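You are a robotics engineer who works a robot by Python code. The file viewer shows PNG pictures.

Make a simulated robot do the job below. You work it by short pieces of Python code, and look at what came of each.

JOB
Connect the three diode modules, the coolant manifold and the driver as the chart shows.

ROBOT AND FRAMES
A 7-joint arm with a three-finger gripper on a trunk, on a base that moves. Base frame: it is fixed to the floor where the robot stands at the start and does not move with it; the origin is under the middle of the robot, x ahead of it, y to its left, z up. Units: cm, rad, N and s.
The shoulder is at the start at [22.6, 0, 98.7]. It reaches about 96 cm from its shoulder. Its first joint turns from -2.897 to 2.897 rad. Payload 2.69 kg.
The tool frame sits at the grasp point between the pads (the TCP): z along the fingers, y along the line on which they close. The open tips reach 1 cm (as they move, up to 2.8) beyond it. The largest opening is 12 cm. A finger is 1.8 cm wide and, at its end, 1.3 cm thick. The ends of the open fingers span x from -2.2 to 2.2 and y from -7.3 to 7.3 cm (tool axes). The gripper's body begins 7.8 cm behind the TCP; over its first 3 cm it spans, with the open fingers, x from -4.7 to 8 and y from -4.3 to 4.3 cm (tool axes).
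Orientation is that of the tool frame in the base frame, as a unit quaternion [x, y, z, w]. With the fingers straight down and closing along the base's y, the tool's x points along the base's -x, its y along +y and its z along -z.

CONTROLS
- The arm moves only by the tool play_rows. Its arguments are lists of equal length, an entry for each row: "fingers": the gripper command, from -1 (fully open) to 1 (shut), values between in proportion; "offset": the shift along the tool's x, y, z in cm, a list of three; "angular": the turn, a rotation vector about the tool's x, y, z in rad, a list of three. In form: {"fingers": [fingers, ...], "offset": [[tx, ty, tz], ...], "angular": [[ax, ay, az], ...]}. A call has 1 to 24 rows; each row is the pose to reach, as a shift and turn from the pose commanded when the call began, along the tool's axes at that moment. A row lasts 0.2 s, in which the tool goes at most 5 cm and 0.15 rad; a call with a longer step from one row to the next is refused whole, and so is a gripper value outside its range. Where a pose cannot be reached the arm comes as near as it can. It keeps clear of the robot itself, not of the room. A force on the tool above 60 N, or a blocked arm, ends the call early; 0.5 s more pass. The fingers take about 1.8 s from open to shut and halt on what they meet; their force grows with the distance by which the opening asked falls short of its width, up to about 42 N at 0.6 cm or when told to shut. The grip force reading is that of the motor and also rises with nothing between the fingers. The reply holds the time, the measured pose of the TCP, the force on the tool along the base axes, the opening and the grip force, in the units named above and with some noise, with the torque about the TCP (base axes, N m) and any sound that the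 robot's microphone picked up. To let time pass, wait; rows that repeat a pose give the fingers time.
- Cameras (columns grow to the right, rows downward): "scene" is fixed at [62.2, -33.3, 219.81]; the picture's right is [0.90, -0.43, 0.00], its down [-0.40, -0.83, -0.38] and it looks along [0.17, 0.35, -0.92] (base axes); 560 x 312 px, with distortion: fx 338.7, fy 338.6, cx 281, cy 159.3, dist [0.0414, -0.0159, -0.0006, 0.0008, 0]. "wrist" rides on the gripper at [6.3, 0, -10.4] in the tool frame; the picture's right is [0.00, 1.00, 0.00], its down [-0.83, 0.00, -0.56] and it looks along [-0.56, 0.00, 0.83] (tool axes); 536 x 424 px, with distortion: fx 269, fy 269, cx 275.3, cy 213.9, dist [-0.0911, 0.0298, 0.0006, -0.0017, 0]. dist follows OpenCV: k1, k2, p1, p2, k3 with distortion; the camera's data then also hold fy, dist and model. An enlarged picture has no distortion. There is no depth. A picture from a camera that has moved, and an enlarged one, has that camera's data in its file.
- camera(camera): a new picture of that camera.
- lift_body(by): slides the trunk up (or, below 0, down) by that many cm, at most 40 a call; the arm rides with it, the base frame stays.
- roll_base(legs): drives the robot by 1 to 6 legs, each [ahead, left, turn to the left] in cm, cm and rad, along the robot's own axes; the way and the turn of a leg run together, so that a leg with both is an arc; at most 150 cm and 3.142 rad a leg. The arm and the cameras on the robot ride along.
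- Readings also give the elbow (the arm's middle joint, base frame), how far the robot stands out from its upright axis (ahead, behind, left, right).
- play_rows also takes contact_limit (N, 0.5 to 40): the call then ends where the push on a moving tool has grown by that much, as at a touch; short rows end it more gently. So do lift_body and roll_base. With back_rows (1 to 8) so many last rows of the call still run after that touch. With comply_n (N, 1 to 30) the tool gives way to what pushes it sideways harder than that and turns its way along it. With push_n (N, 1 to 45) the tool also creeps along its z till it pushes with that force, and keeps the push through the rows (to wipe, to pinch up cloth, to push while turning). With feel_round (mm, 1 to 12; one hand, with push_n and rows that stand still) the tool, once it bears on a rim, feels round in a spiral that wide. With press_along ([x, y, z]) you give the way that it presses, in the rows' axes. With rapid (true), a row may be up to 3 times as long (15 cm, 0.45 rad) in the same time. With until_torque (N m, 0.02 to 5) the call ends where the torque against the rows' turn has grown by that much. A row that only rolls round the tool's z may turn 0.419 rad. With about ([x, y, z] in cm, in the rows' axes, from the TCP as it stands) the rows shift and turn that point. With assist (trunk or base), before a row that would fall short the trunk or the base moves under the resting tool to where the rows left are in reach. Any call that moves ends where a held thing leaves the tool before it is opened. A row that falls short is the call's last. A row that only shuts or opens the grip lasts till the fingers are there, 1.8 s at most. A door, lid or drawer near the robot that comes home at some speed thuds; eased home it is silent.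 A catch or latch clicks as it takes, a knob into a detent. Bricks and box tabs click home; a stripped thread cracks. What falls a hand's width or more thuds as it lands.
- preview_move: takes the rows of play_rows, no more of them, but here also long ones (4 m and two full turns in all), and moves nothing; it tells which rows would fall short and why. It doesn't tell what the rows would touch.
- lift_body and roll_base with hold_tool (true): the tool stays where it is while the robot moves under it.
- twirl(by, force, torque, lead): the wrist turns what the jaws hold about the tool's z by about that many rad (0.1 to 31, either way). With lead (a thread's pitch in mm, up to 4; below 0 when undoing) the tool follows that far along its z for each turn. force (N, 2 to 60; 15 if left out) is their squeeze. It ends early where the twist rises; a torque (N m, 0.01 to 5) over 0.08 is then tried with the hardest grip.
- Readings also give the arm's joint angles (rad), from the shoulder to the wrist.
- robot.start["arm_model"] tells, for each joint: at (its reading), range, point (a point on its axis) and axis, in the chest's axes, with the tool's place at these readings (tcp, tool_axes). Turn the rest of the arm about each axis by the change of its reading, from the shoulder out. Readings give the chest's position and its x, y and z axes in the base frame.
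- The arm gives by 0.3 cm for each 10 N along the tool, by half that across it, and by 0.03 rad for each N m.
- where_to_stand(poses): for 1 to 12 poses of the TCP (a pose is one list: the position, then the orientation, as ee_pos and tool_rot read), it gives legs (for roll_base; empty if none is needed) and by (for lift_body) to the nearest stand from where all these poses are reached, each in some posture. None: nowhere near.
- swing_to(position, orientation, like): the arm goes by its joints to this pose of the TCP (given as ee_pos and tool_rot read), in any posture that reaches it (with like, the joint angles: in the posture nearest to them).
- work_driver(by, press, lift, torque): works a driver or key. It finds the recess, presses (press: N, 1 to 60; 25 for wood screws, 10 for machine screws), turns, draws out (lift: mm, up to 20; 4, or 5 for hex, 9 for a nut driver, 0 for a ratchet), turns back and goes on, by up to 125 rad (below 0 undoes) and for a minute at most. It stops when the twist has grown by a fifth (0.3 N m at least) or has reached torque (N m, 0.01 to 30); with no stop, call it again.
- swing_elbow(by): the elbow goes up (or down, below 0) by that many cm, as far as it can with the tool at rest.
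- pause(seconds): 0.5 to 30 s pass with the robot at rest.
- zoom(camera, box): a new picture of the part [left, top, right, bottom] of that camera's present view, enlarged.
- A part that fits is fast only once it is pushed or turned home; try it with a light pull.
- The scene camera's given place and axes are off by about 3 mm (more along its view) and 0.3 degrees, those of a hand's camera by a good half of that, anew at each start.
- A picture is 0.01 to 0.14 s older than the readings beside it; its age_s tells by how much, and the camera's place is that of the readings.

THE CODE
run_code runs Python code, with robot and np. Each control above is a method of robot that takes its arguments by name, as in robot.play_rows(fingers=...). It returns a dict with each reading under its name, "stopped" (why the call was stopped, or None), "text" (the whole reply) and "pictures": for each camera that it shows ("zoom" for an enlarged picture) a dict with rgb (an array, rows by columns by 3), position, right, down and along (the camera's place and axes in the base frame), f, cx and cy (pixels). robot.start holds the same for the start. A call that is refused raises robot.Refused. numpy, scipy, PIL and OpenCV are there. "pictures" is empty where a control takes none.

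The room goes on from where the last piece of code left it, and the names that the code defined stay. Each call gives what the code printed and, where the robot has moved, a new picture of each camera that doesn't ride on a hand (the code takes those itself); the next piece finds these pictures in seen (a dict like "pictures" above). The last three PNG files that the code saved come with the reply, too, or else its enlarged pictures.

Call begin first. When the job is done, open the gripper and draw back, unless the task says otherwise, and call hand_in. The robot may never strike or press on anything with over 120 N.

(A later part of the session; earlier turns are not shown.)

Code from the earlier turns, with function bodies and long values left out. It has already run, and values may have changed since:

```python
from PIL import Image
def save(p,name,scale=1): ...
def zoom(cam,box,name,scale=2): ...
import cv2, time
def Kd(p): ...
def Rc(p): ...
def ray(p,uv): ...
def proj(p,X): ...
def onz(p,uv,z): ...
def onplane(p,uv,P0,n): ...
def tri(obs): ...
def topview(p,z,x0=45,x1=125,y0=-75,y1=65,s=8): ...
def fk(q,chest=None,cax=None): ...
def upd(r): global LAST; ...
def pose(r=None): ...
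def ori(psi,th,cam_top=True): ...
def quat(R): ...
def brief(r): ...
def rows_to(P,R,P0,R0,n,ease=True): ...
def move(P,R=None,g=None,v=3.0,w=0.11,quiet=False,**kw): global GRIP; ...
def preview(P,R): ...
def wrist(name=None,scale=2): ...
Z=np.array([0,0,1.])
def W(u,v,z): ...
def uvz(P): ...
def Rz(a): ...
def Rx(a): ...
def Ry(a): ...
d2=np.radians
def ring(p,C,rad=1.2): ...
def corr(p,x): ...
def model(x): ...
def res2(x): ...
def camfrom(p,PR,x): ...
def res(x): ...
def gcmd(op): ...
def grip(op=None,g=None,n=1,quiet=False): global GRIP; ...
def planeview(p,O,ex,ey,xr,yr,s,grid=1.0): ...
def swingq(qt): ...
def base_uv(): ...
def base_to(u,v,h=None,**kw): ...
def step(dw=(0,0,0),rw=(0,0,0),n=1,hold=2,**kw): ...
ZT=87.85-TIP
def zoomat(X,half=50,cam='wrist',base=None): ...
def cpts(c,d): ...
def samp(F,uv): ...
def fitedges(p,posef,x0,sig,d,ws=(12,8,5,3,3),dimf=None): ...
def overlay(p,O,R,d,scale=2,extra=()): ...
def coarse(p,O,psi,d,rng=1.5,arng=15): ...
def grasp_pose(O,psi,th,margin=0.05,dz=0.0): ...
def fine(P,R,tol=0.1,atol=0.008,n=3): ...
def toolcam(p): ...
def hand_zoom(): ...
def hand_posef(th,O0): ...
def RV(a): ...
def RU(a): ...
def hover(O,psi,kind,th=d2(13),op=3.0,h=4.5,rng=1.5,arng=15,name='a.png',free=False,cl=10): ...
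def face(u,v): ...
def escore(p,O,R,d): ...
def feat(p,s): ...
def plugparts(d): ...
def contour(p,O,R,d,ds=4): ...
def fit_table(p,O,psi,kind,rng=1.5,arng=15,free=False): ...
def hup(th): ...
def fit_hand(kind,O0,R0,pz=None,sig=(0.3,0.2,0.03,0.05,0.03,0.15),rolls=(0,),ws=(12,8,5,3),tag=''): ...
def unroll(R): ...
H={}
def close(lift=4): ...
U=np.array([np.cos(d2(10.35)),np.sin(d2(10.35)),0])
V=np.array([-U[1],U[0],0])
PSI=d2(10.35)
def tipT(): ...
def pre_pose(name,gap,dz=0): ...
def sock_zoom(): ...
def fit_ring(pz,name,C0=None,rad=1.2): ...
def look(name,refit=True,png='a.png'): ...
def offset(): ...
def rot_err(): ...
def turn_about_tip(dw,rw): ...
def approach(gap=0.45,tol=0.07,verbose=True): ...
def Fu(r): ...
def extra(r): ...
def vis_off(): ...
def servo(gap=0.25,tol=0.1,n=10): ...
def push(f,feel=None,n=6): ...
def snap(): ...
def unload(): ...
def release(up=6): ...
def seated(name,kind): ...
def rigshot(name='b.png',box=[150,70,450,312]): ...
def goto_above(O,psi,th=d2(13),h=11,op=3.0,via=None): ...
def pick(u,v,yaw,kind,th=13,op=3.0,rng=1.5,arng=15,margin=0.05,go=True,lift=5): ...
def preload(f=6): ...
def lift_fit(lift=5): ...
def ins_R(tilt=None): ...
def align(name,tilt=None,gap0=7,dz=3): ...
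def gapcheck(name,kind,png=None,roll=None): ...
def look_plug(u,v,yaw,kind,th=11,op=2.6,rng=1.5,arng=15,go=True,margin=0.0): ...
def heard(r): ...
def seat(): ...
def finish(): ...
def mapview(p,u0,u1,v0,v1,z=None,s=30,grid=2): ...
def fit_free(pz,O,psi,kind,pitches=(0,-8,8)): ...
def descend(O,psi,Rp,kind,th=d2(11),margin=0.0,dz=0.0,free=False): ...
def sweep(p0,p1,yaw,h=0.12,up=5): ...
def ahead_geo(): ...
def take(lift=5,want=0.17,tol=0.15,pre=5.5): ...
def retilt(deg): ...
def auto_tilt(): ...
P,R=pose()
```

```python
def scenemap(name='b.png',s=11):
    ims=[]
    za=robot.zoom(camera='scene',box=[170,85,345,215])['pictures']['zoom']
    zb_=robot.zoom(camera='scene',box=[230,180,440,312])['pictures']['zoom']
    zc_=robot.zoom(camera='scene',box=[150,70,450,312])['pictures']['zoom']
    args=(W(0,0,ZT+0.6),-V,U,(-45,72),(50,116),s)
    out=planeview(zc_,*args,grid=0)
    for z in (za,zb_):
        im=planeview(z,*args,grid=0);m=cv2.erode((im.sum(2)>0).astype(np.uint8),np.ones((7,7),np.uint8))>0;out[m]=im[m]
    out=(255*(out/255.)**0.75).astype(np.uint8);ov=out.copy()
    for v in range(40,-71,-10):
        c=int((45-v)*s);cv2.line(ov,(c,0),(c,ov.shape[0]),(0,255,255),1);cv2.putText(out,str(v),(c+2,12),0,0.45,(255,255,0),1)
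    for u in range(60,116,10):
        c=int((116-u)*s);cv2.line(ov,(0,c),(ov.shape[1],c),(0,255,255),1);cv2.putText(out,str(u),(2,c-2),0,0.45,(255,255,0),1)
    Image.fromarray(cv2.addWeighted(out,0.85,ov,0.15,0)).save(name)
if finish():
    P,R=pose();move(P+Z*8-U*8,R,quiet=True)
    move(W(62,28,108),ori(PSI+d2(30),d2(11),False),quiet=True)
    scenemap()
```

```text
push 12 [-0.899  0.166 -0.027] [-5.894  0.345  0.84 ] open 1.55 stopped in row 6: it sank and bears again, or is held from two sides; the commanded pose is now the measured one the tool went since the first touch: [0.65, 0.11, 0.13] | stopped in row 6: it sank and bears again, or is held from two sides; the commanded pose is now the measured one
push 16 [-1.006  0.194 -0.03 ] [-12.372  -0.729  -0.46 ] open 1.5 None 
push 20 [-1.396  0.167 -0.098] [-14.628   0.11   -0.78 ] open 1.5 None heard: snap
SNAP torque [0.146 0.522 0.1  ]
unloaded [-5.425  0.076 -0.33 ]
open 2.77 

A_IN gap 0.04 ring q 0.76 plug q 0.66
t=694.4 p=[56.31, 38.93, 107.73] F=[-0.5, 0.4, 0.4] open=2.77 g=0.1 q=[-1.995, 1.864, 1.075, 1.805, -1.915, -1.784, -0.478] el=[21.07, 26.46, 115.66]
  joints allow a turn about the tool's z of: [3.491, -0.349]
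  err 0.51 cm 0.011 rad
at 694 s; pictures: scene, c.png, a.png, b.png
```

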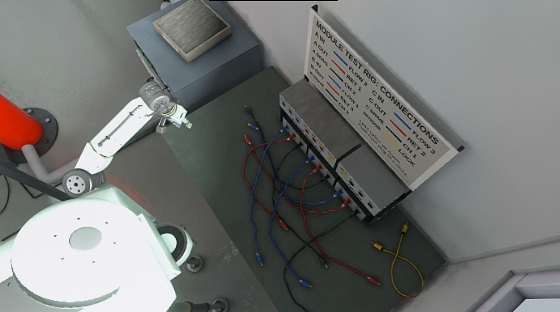

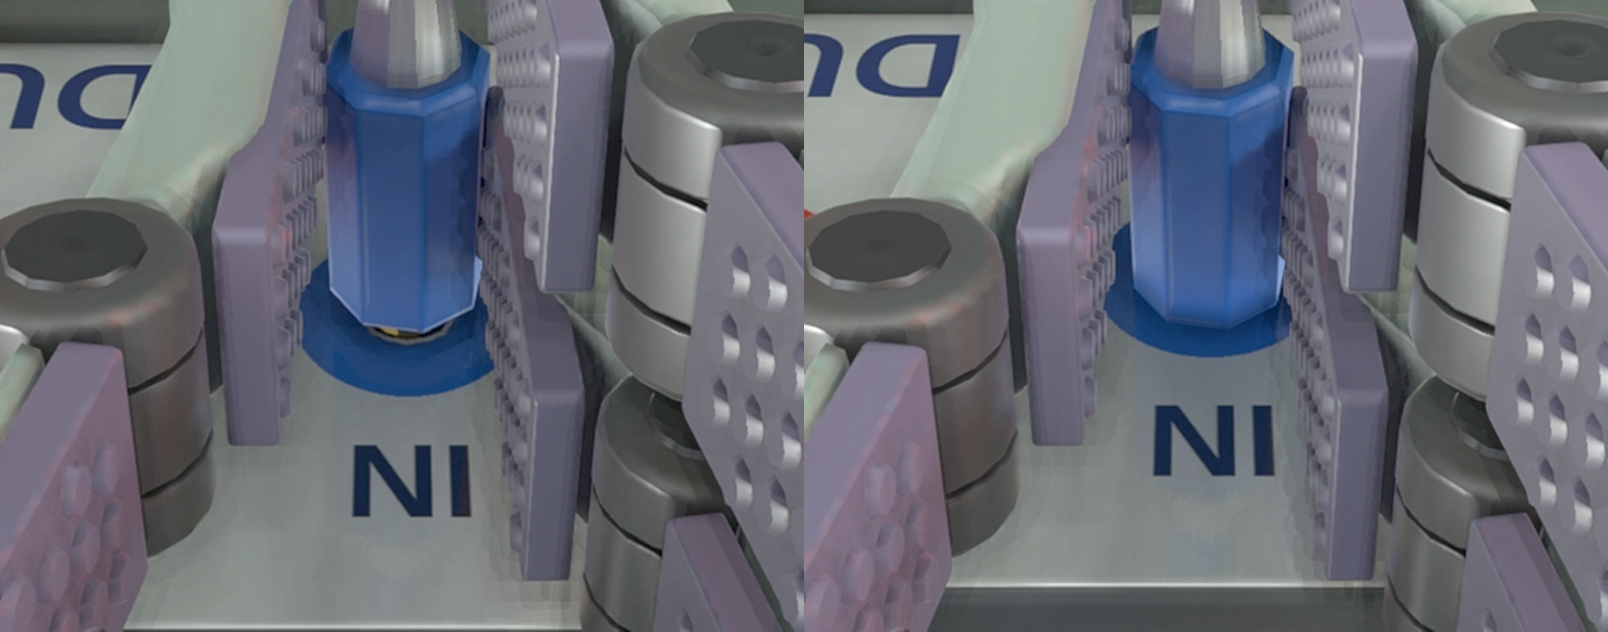

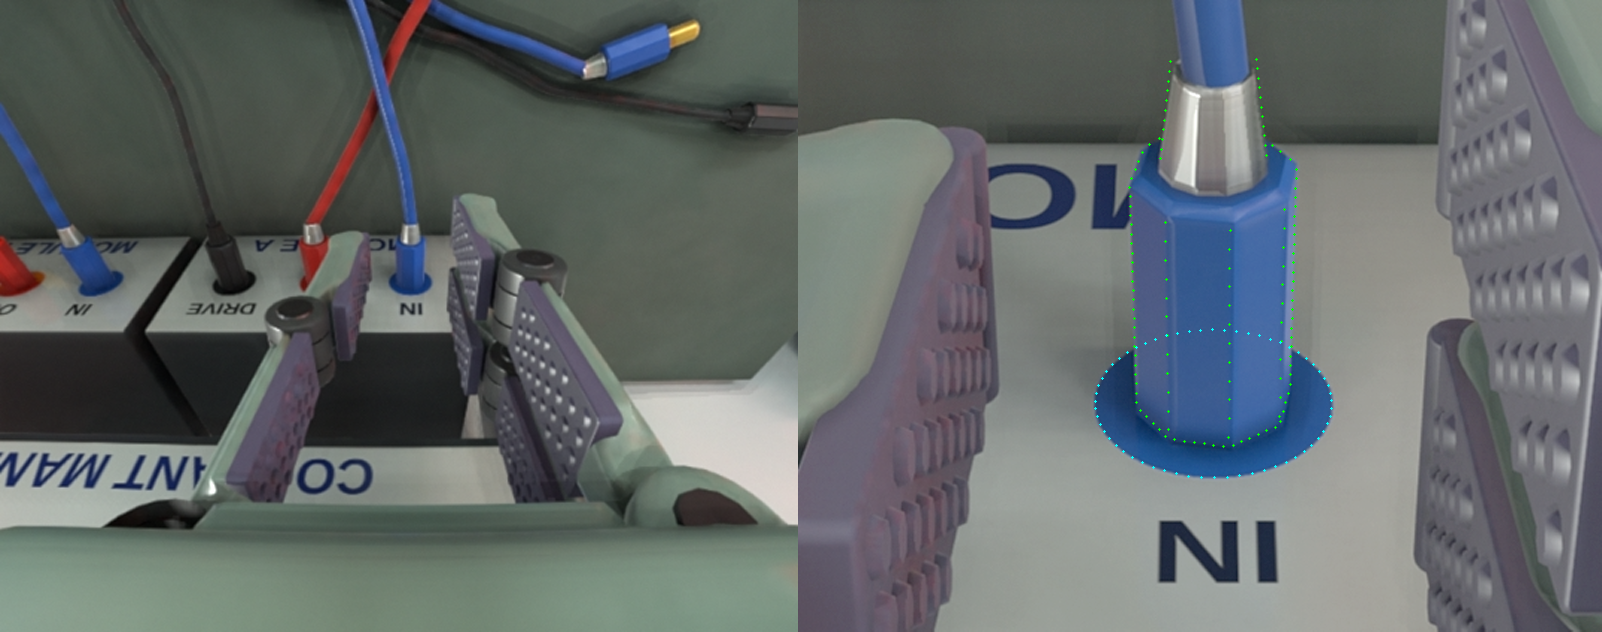

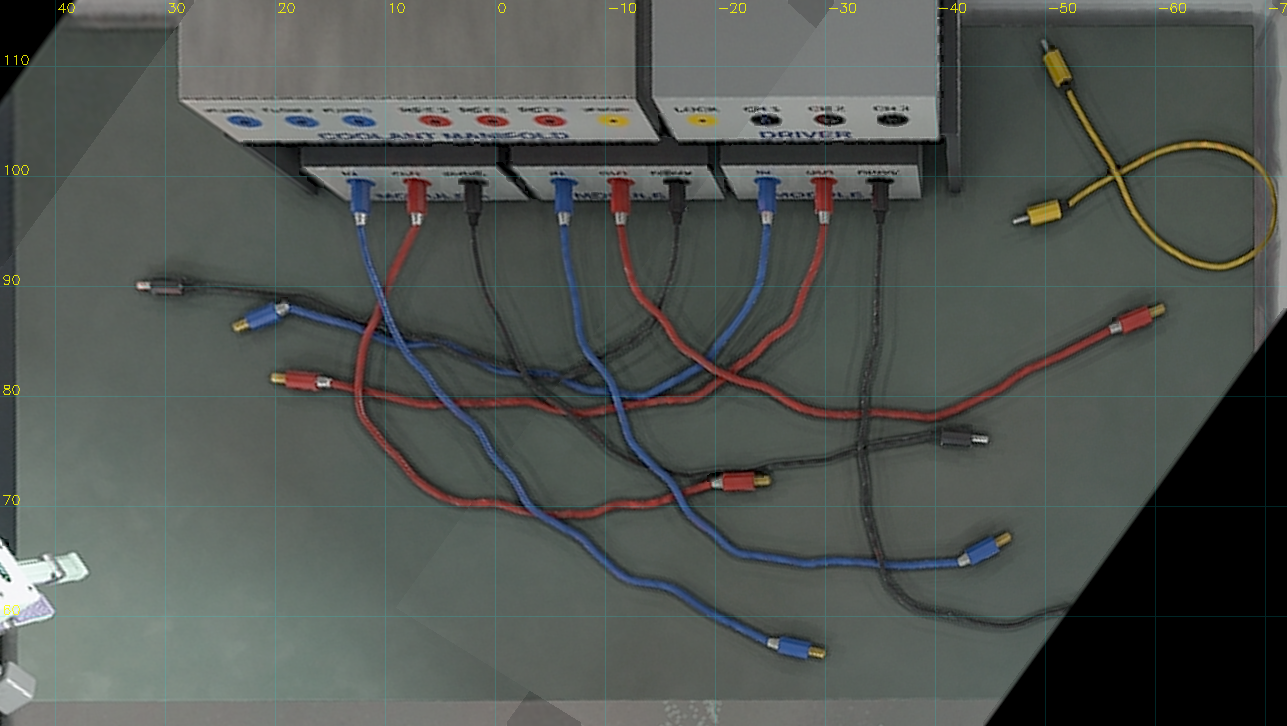

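```python
move(W(74,22,102),ori(PSI+d2(70),d2(8),False),quiet=True)
look_plug(81.9,19.0,84,'red',th=6,margin=-0.4)
```

```text
above: q [-1.377, 1.951, 1.442, 1.628, -1.862, -1.689, -1.758] elbow [ 46.728  21.586 117.75 ]
red face [82.239 18.544 86.204] yaw(rel) 84.6 pitch -0.0 roll 5.4 q 0.7 s 0.418
at 701 s; pictures: scene, b.png
```

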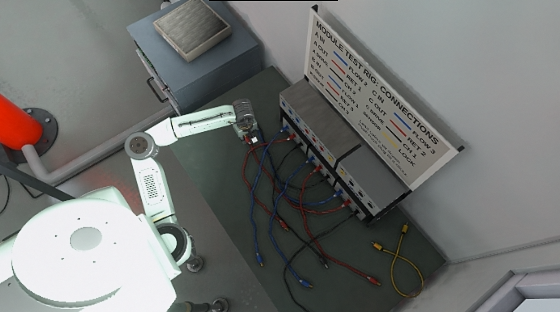

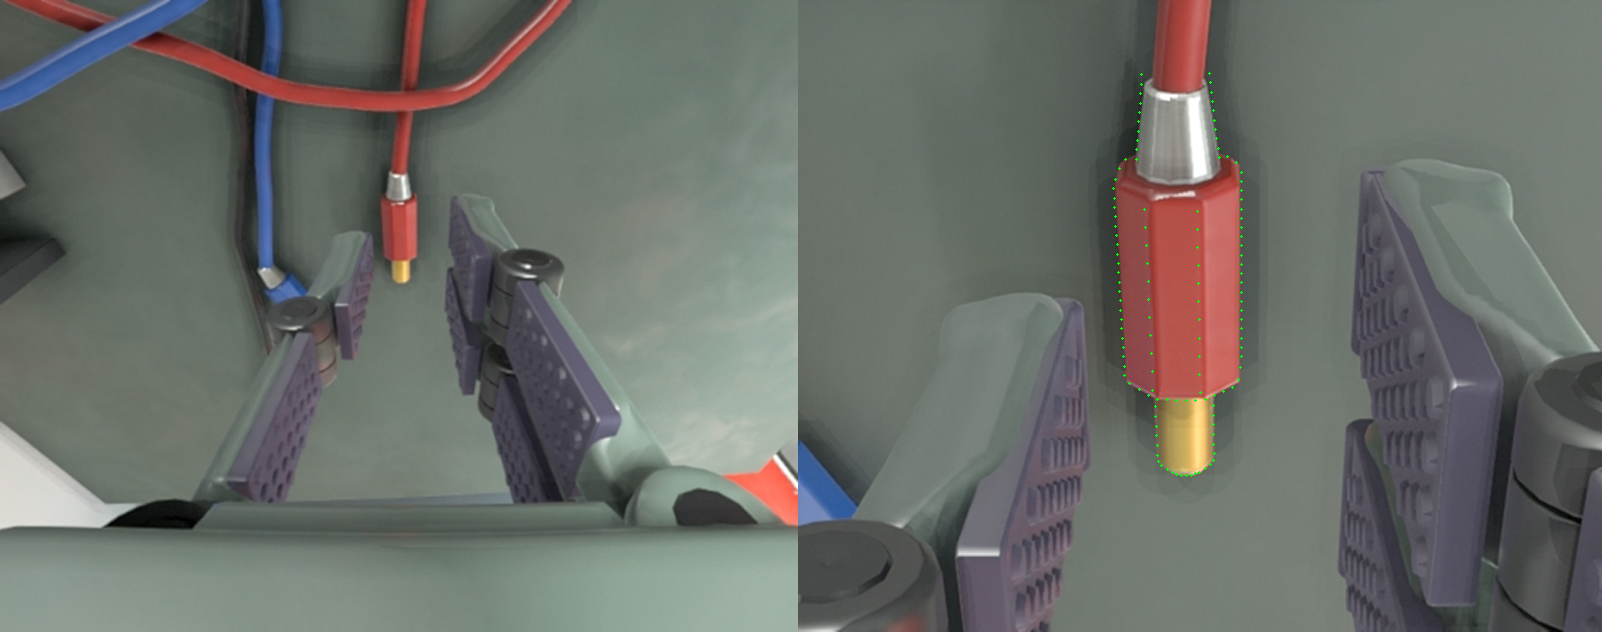

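```python
def take_light(dz=0.0,lift=0.8):
    O,psi,Rp,kind,th,margin=H['pick']
    H['im0']=descend(O,psi,Rp,kind,th,margin,dz)
    for op in (1.9,1.4,0.8): r=grip(op,n=2,quiet=True)
    print('grip',r['opening'],r['gripper_force'])
    if not 1.3<r['opening']<1.7: raise RuntimeError('bad grip')
    r=step(Z*lift,n=2,hold=1)
def carry_face(u,v,yaw,h,th=None,cl=4,vv=1.5):
    th=H['pick'][4] if th is None else d2(th)
    R=ori(PSI+d2(yaw),th,False);P=W(u,v,ZT+0.75+h)-R@H['O']
    r=move(P,R,v=vv,w=0.08,contact_limit=cl,quiet=True);print('  at',uvz(pose()[0]+pose()[1]@H['O']),'F',Fu(r),'open',r['opening'])
    if r['stopped']: raise RuntimeError('stopped: '+r['stopped'])
def putdown(up=6):
    r=step(-Z*1.8,n=9,hold=0,contact_limit=3);step(Z*0.1,hold=1)
    grip(2.0,n=2,quiet=True);grip(3.2,n=2,quiet=True);step(Z*up,n=5,hold=1)
take_light()
carry_face(75,18.3,100,1.0);carry_face(68,15.5,112,1.0);carry_face(61.5,10.5,122,1.0)
putdown();wrist('a.png',1.5)
move(W(76,22,100),ori(PSI+d2(110),0,False),quiet=True)
look_plug(86.9,22.2,114,'blue',th=1,margin=-0.5,op=2.3)
```

```text
touch True [-0.076 -0.114  0.013]
hand open: face [-1.809  0.034  2.105] tip [-3.291  0.031  2.262] lean 6.0 yaw -0.1 ahead 2.02 up -1.9 q 0.64 s 0.392
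grip 1.45 35.0
  at [75.084 18.255 87.174] F [ 0.411  0.027 -0.9  ] open 1.45
  at [68.056 15.65  87.154] F [-0.062  0.215  0.3  ] open 1.45
  at [61.392 10.309 87.193] F [0.009 0.608 0.1  ] open 1.45
above: q [-1.197, 1.883, 1.484, 1.264, -1.827, -1.756, -2.107] elbow [ 52.789  20.093 115.02 ]
blue face [87.751 22.148 86.203] yaw(rel) 112.0 pitch -0.1 roll 5.6 q 0.78 s 0.383
at 733 s; pictures: scene, a.png, b.png
```

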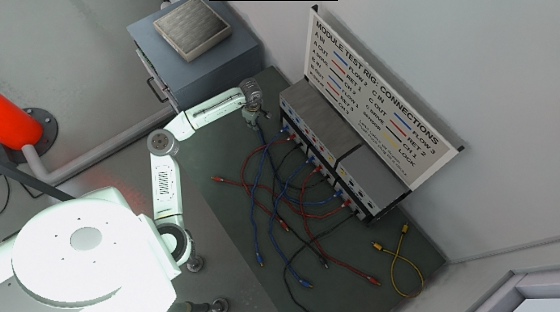

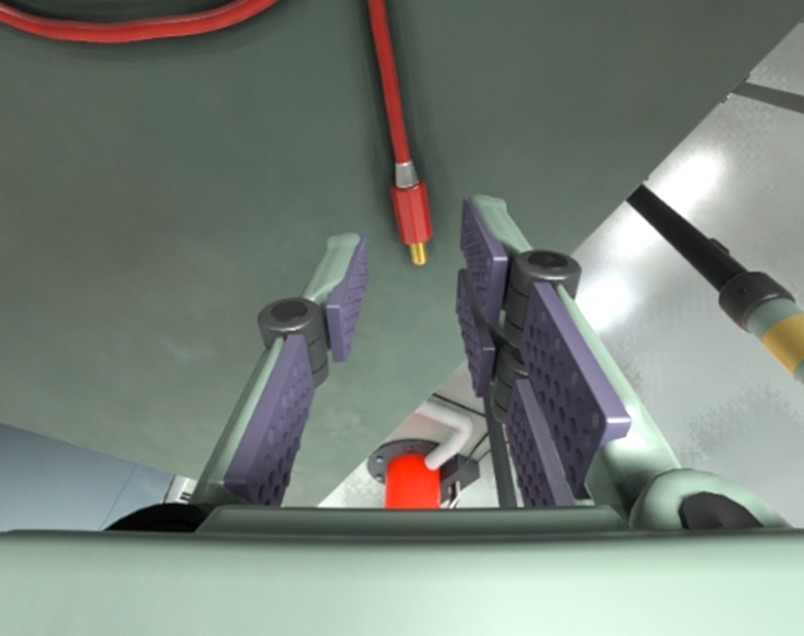

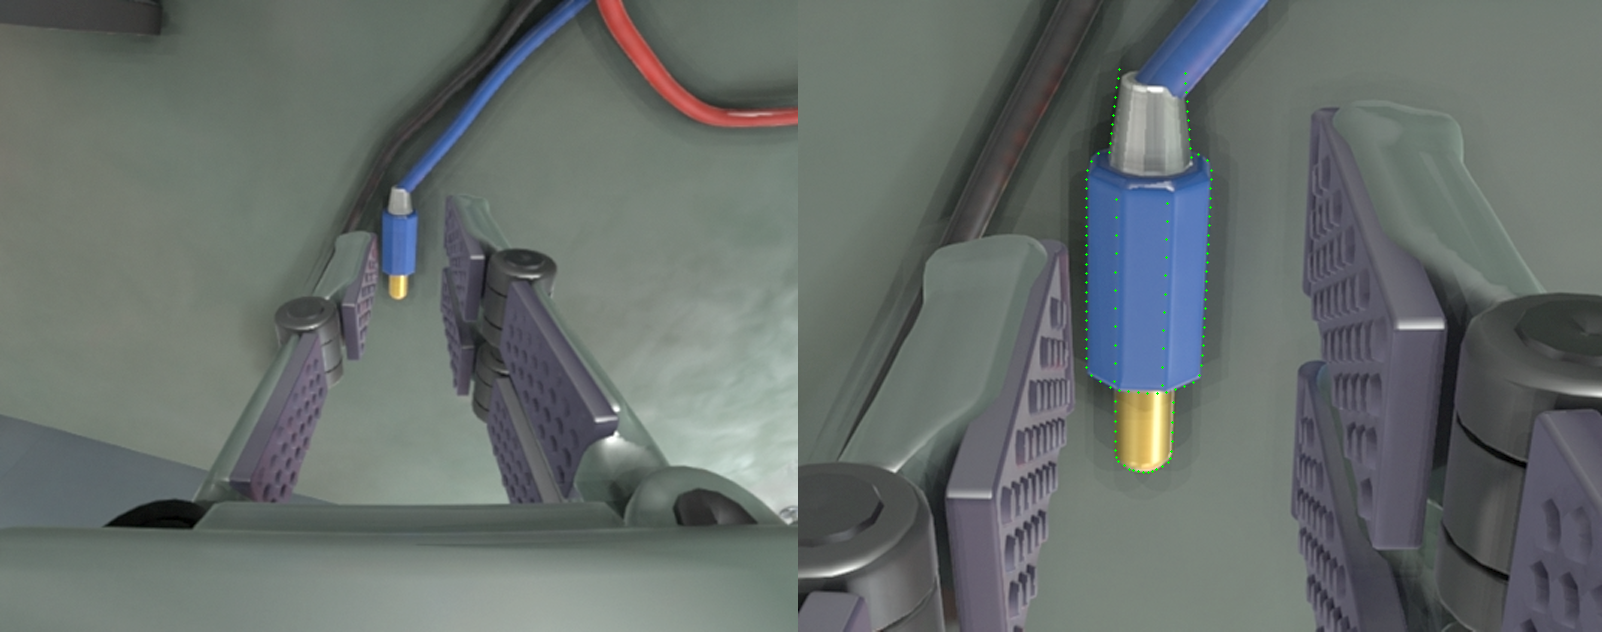

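```python
take_light(dz=0.4,lift=0.6)
wrist('a.png',1.5)
carry_face(80,23,108,1.0);carry_face(73,22,112,1.0);carry_face(66,19.5,118,1.0)
putdown();
move(W(62,28,108),ori(PSI+d2(60),d2(8),False),quiet=True)
scenemap()
```

```text
touch True [-0.027  0.054 -0.048]
hand open: face [-1.711  0.079  2.118] tip [-3.201  0.083  2.14 ] lean 0.9 yaw 0.1 ahead 1.74 up -2.09 q 0.72 s 0.373
grip 1.46 41.5
  at [80.096 22.808 86.975] F [-0.518  0.501 -0.7  ] open 1.46
  at [73.092 22.302 87.518] F [0.573 0.912 0.   ] open 1.46
  at [66.186 19.283 87.041] F [ 0.608 -0.009  0.2  ] open 1.46
at 759 s; pictures: scene, a.png, b.png
```

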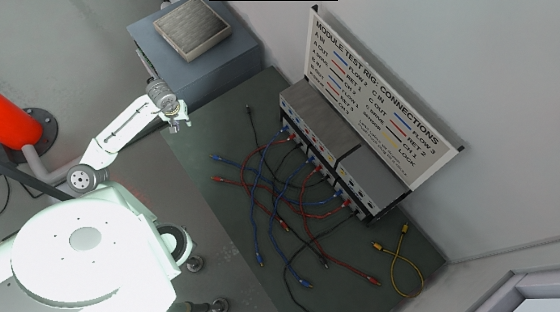

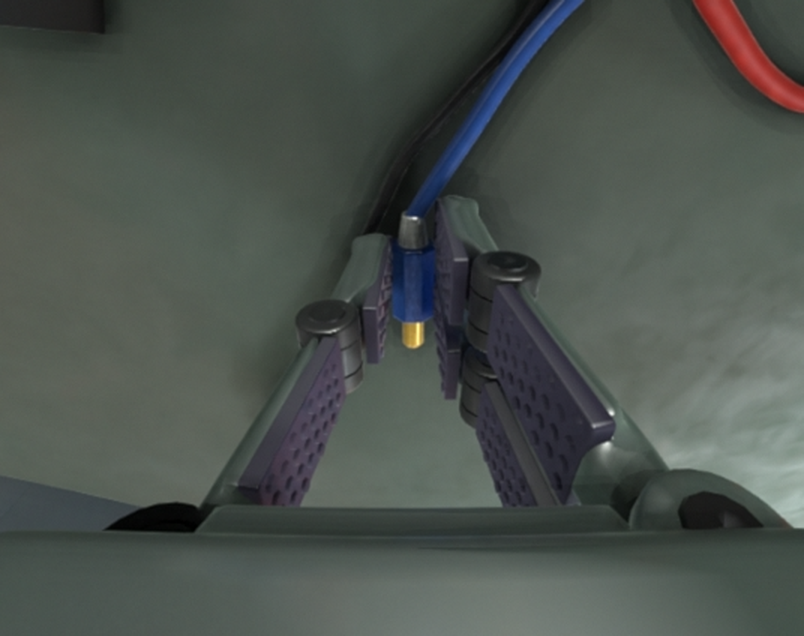

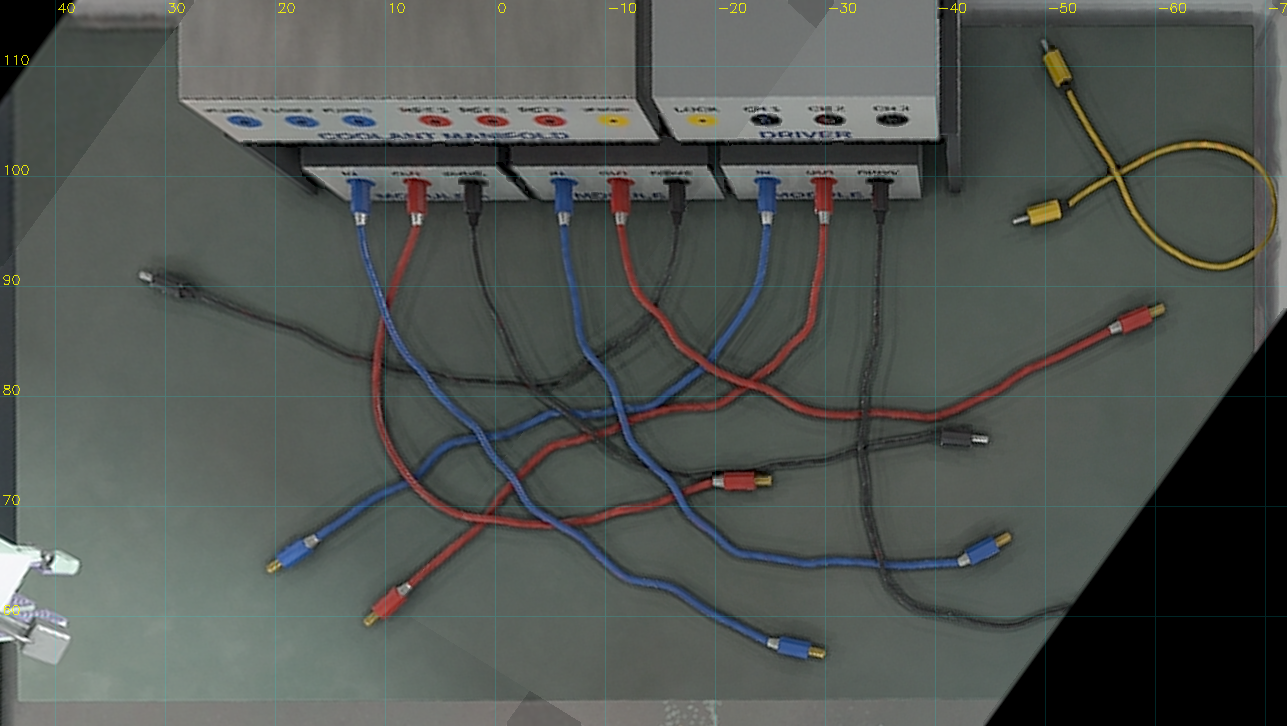

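```python
move(W(72,0,110),ori(PSI+d2(10),d2(10),False),quiet=True)
base_to(19,-26)
move(W(70,-45,106),ori(PSI-d2(60),d2(8),False),quiet=True)
move(W(63,-55,100),ori(PSI-d2(80),d2(8),False),quiet=True,g=gcmd(7),contact_limit=10)
p=wrist('a.png',1.5);pc=camfrom(p,pose(),np.zeros(6))
Image.fromarray(mapview(pc,50,80,-72,-44,z=ZT+0.75,s=24)).save('b.png')
```

```text
t=763.8 p=[78.72, -2.22, 110.07] F=[0.1, 0.0, 0.4] open=3.2 g=0.0 q=[-1.464, 1.962, 0.932, 2.025, -2.086, -1.81, -0.955] el=[46.49, 14.18, 119.21]
  base (array([ 19.056, -26.352]), 0.167) tool [ 77.04  -16.327 110.07 ]
at 773 s; pictures: scene, a.png, b.png
```

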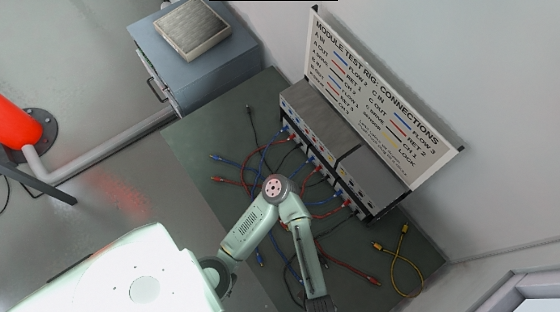

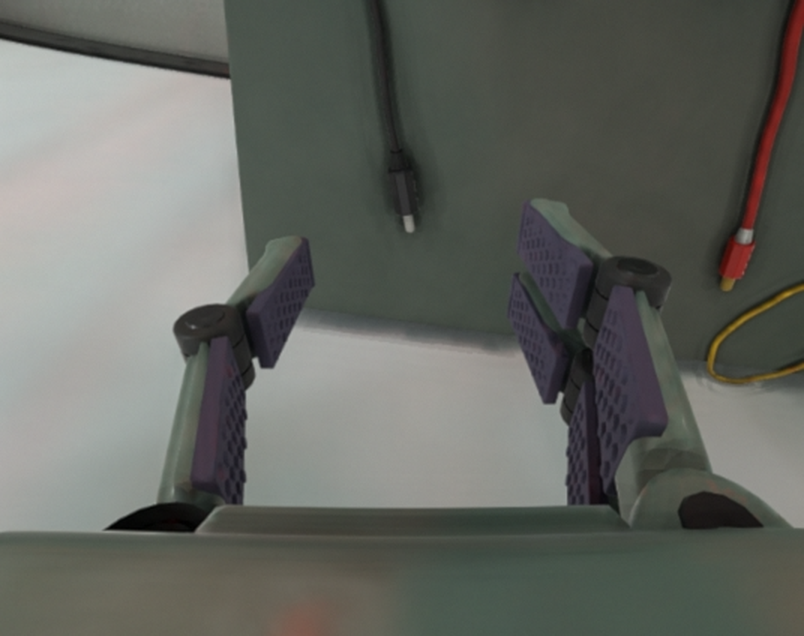

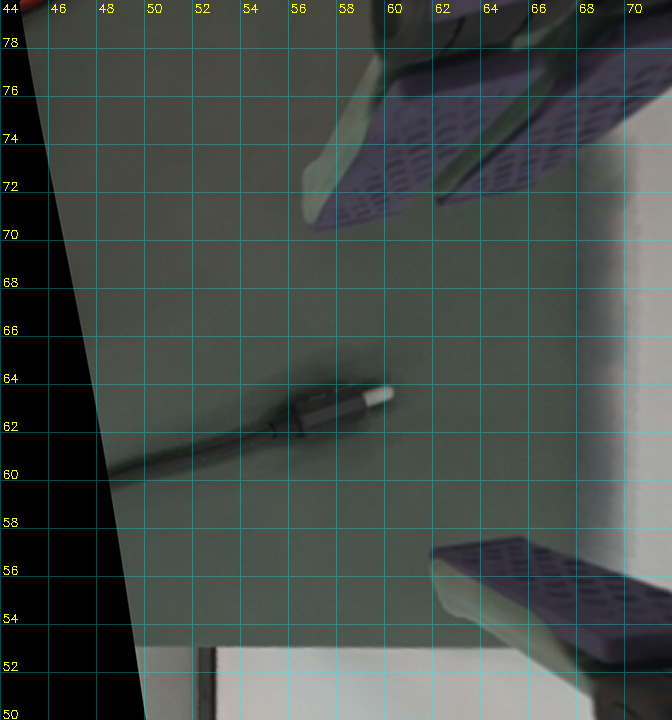

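```python
look_plug(63.3,-58.9,-74,'black',th=8,go=False,margin=0.1)
take(5,want=0.18,tol=0.16)
print(preview(*pre_pose('CH1',-1.5)))
```

```text
black face [ 63.308 -58.806  86.194] yaw(rel) -71.4 pitch -0.1 roll -2.9 q 0.82 s 0.301
touch True [-0.159  0.068  0.107]
hand open: face [-2.329  0.042  2.509] tip [-3.805  0.04   2.708] lean 7.7 yaw -0.1 ahead 2.64 up -2.18 q 0.76 s 0.298
preload [-0.04, 0.19, 7.58] 6 z 88.06
hand pre: face [-2.365  0.111  2.404] tip [-3.842  0.11   2.601] lean 7.6 yaw -0.1 ahead 2.66 up -2.07 q 0.86 s 0.304
lead over fingers 0.11
grip 1.49 41.8 [0.61, 0.76, 5.7]
lifted: opening 1.49 42.3 [-0.15, 0.43, 0.18] None
hand shut: face [-2.452 -0.027  2.437] tip [-3.93  -0.043  2.626] lean 7.3 yaw -0.6 ahead 2.74 up -2.1 q 0.67 s 0.322
every row is in reach
at 793 s; pictures: scene, b.png, a.png, c.png
```

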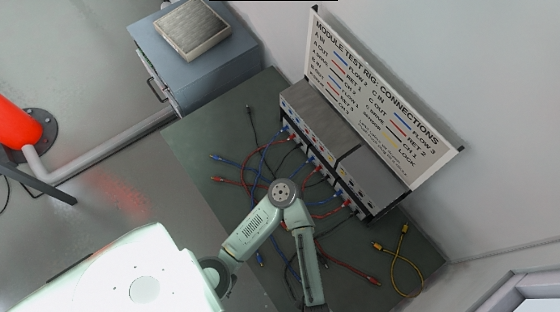

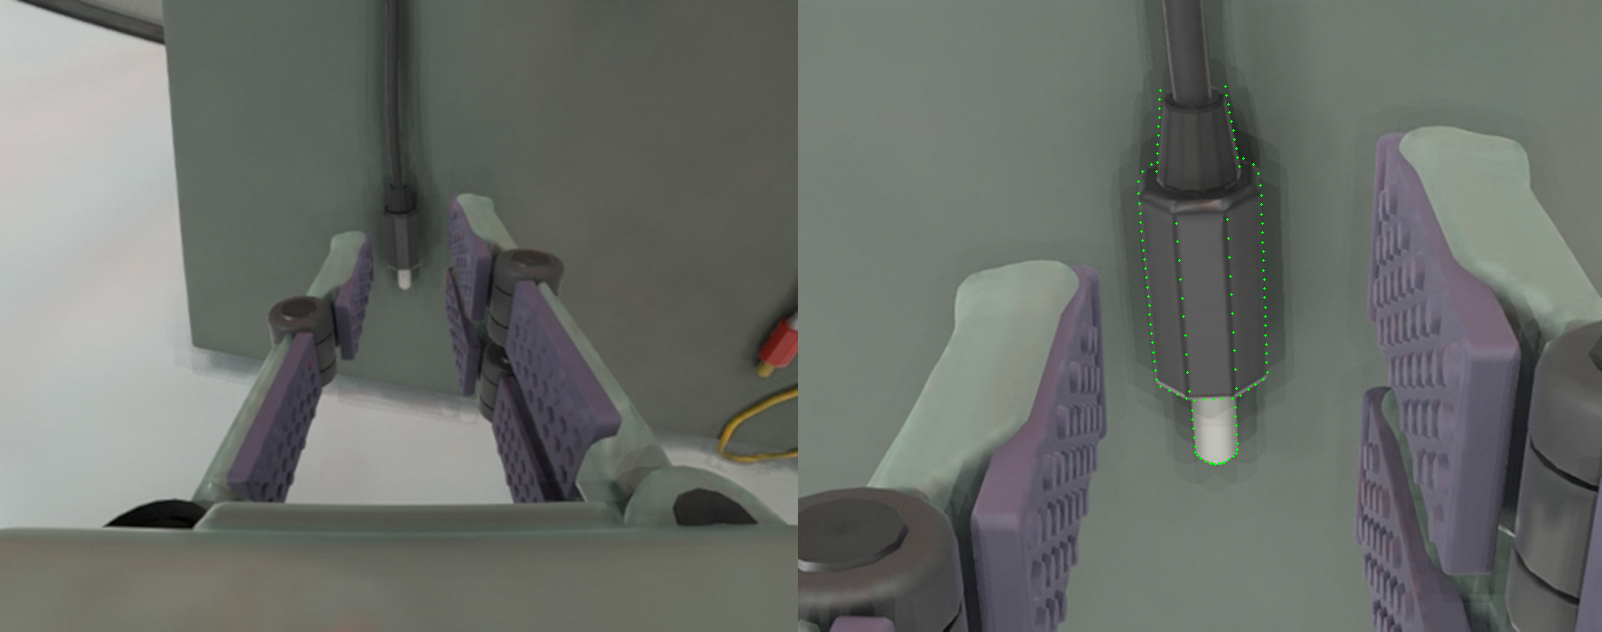

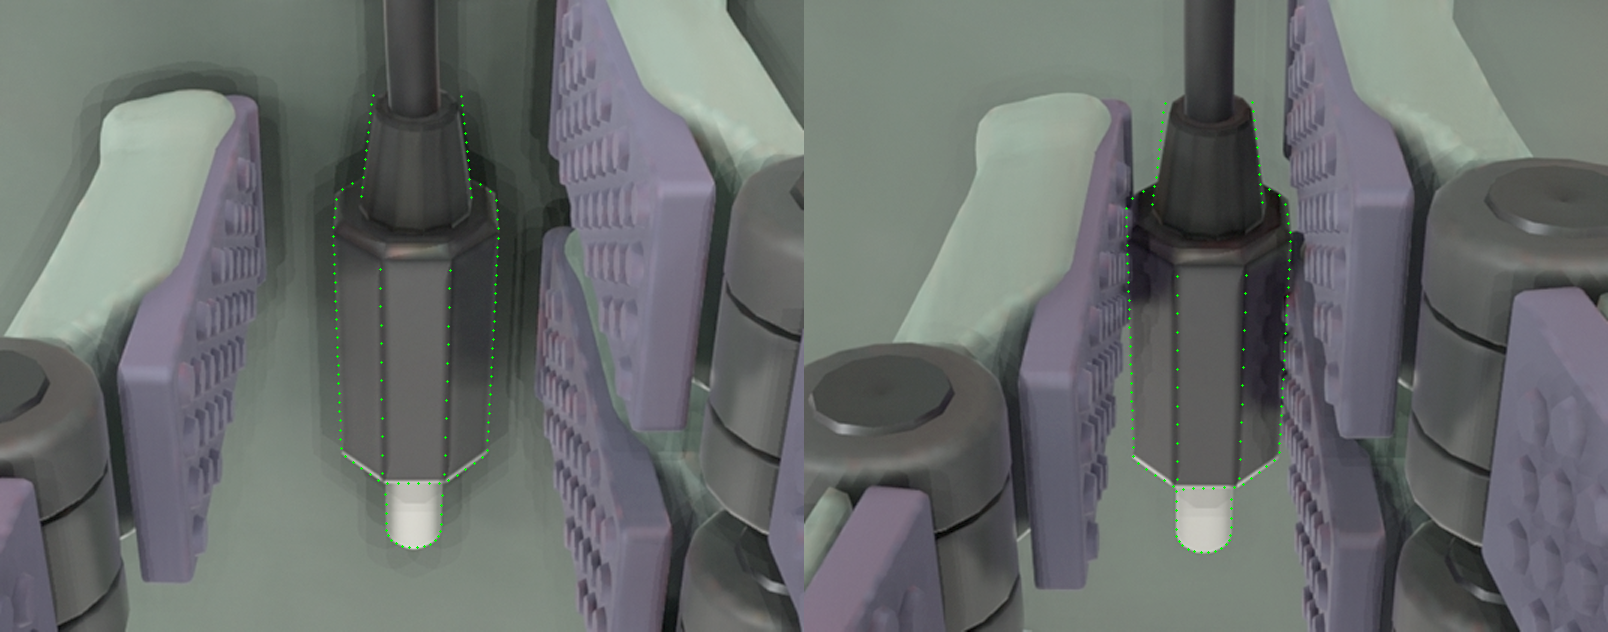

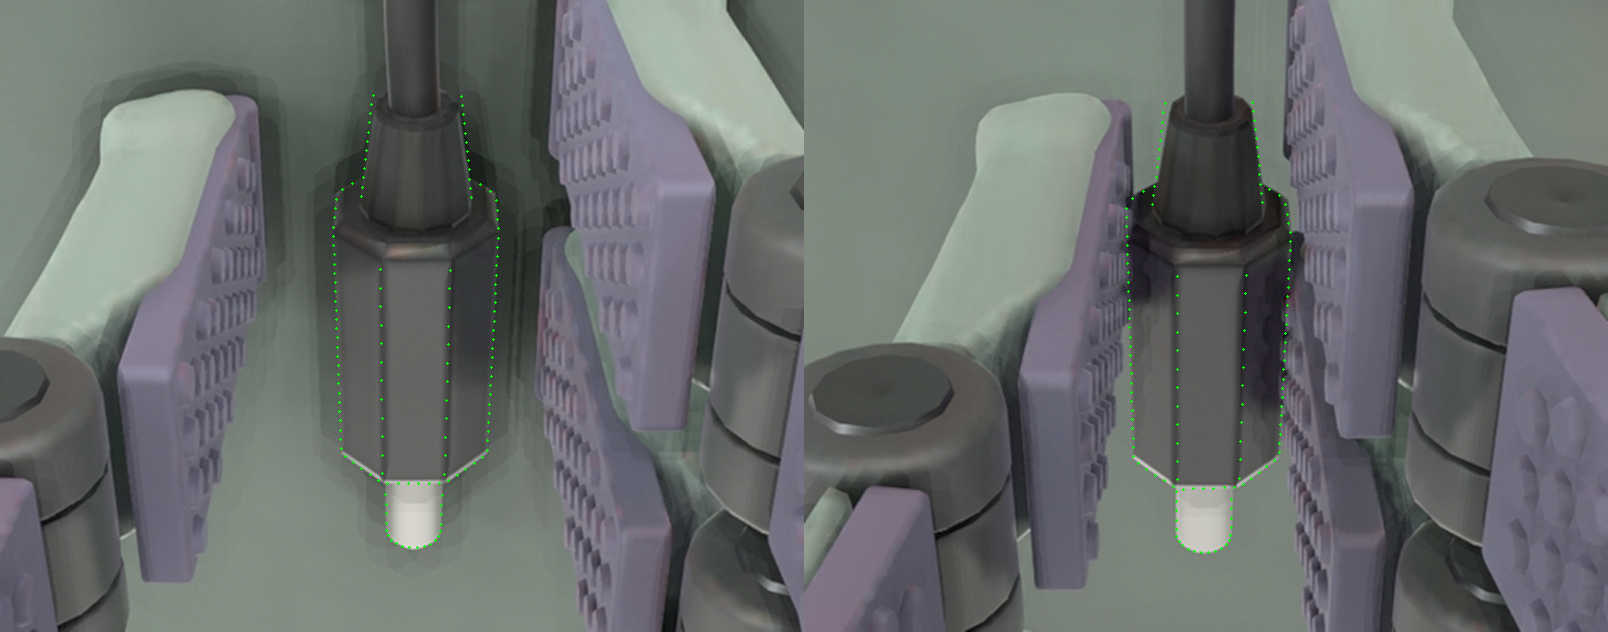

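```python
def way(u,v,z,yaw,th,cl=4,vv=1.5):
    R=ori(PSI+d2(yaw),d2(th),False);r=move(W(u,v,z),R,v=vv,w=0.08,contact_limit=cl,quiet=True)
    print('  way',uvz(pose()[0]),'F',Fu(r),'open',r['opening'],'q',r['joint angles'],'elbow',uvz(r['elbow']))
    if r['stopped']: raise RuntimeError('stopped: '+r['stopped'])
way(73,-52,105,-55,15);way(82,-37,112,-20,22)
align('CH1',None,gap0=6,dz=3)
zs=rigshot('c.png')
```

```text
way [ 72.988 -52.04  104.67 ] F [-0.482  0.698  0.1  ] open 1.49 q [-0.545, 1.936, 1.073, 2.093, -1.969, -1.595, -0.731] elbow [ 71.976 -12.108 118.01 ]
  way [ 82.1   -36.992 112.18 ] F [-0.697  0.636 -0.3  ] open 1.49 q [-0.93, 1.96, 0.922, 2.002, -1.916, -1.698, -0.918] elbow [ 63.748  -2.666 119.18 ]
q [-0.895, 1.929, 1.199, 1.651, -1.873, -1.805, -0.883] elbow [ 65.225  -2.652 117.42 ] open 1.49
hand now: face [-2.437 -0.037  2.437] tip [-3.915 -0.072  2.628] lean 7.3 yaw -1.4 ahead 2.73 up -2.11 q 0.63 s 0.314
CH1 hole-tip (u,v,z) [ 2.349 -0.009 -0.028] ring q 1.0 ring-map [ 0.032 -0.063  0.022] axis [ 1.    -0.013  0.003]
  vis [ 2.209 -0.009  0.082] 1.0
  vis [ 1.726 -0.049 -0.048] 1.0
  vis [ 1.174  0.047 -0.01 ] 0.83
  vis [ 0.558  0.016 -0.026] 0.77
  vis [ 0.275  0.043 -0.053] 0.71
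at 819 s; pictures: scene, a.png, b.png, c.png
```

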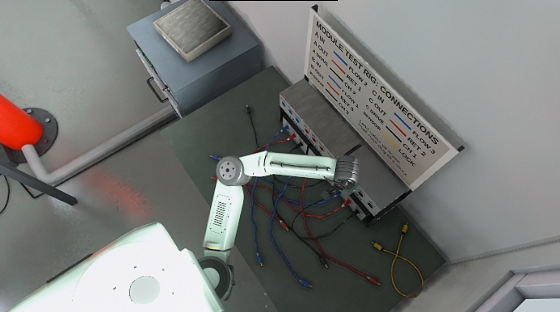

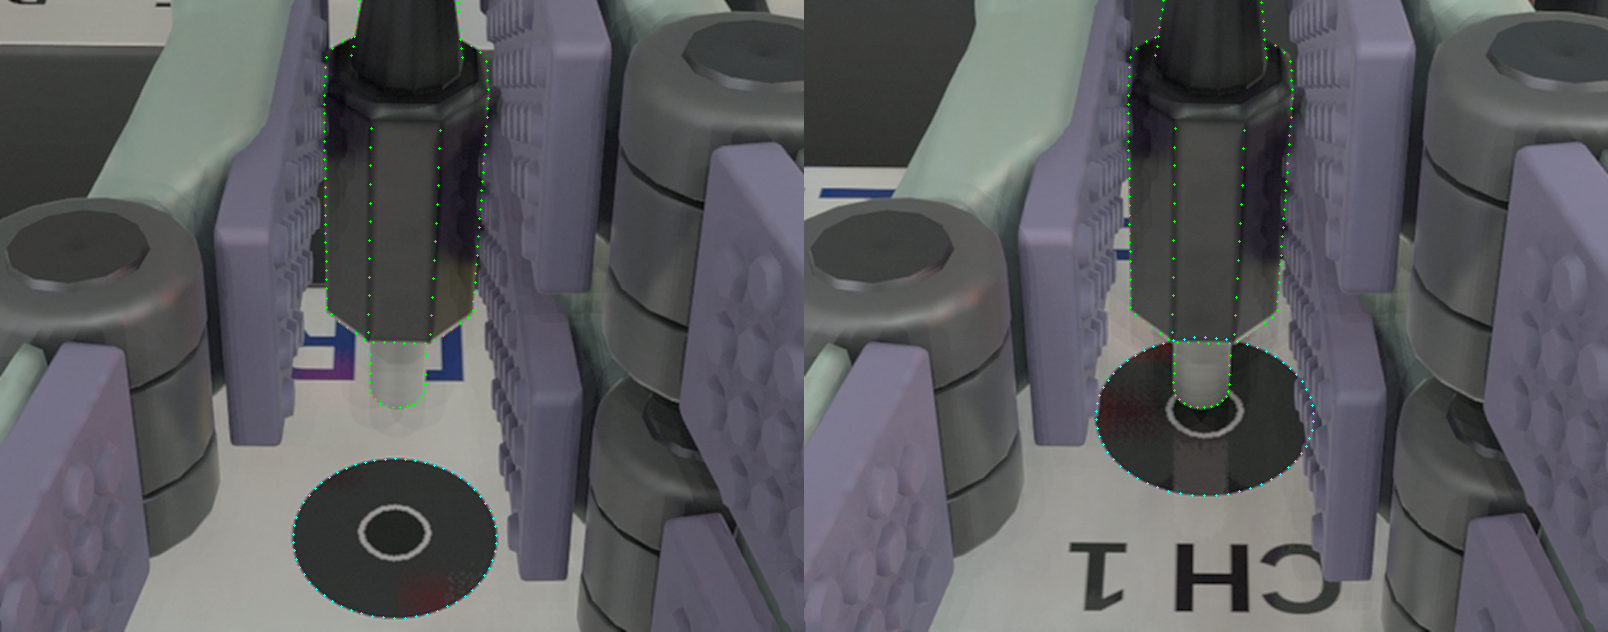

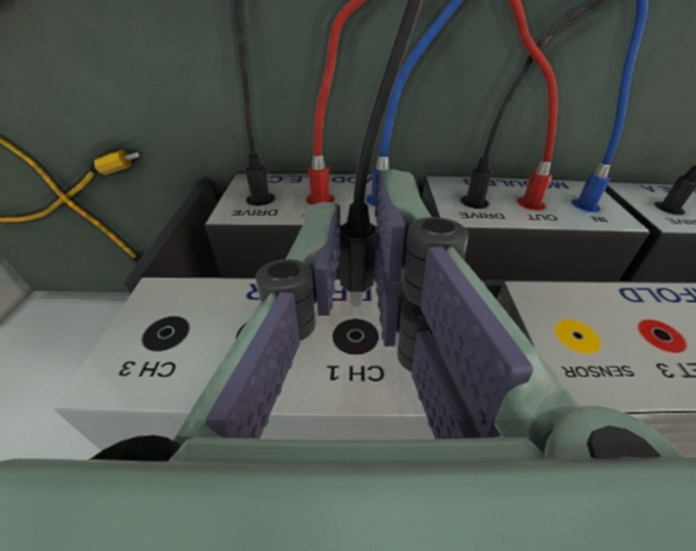

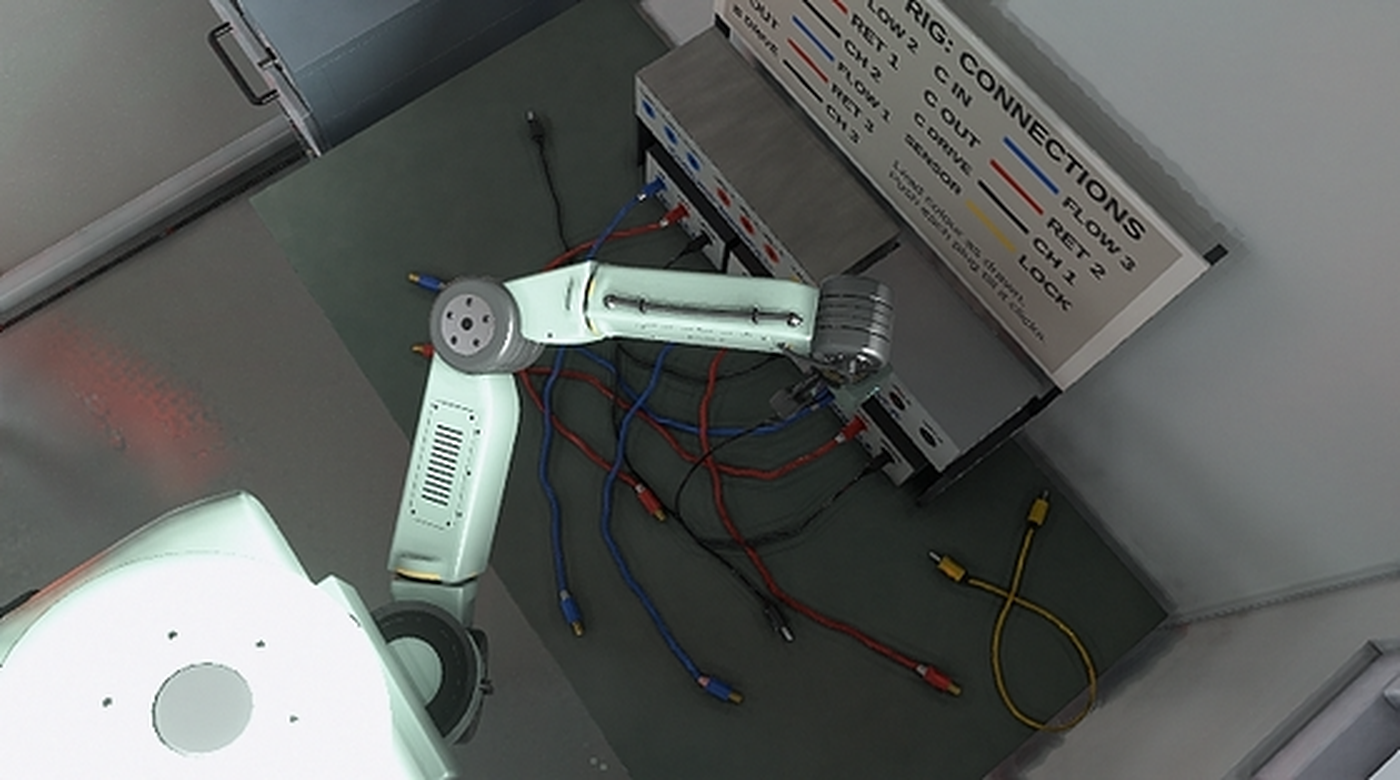

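```python
def park_left():
    P,R=pose();b=base_uv()[0]
    move(W(80,b[1]+15,116),ori(PSI+d2(10),d2(25),False),quiet=True)
    move(W(62,b[1]+42,114),ori(PSI+d2(40),d2(20),False),quiet=True)
if finish():
    park_left();scenemap()
```

```text
push 12 [-1.173  0.172  0.086] [-4.726  0.172  0.07 ] open 1.49 stopped in row 6: it sank and bears again, or is held from two sides; the commanded pose is now the measured one the tool went since the first touch: [0.66, 0.12, 0.15] | stopped in row 6: it sank and bears again, or is held from two sides; the commanded pose is now the measured one
push 16 [-1.224  0.12   0.07 ] [-12.229   0.221  -3.09 ] open 1.49 None 
push 20 [-1.384  0.054  0.109] [-16.512   0.037  -3.41 ] open 1.49 None 
push 23 [-1.573  0.191  0.095] [-19.91    0.414  -4.2  ] open 1.49 None heard: snap
SNAP torque [0.054 0.519 0.09 ]
unloaded [-5.872 -0.483 -1.05 ]
open 2.75 

CH1 gap 0.03 ring q 0.78 plug q 0.74
at 842 s; pictures: scene, c.png, a.png, b.png
```

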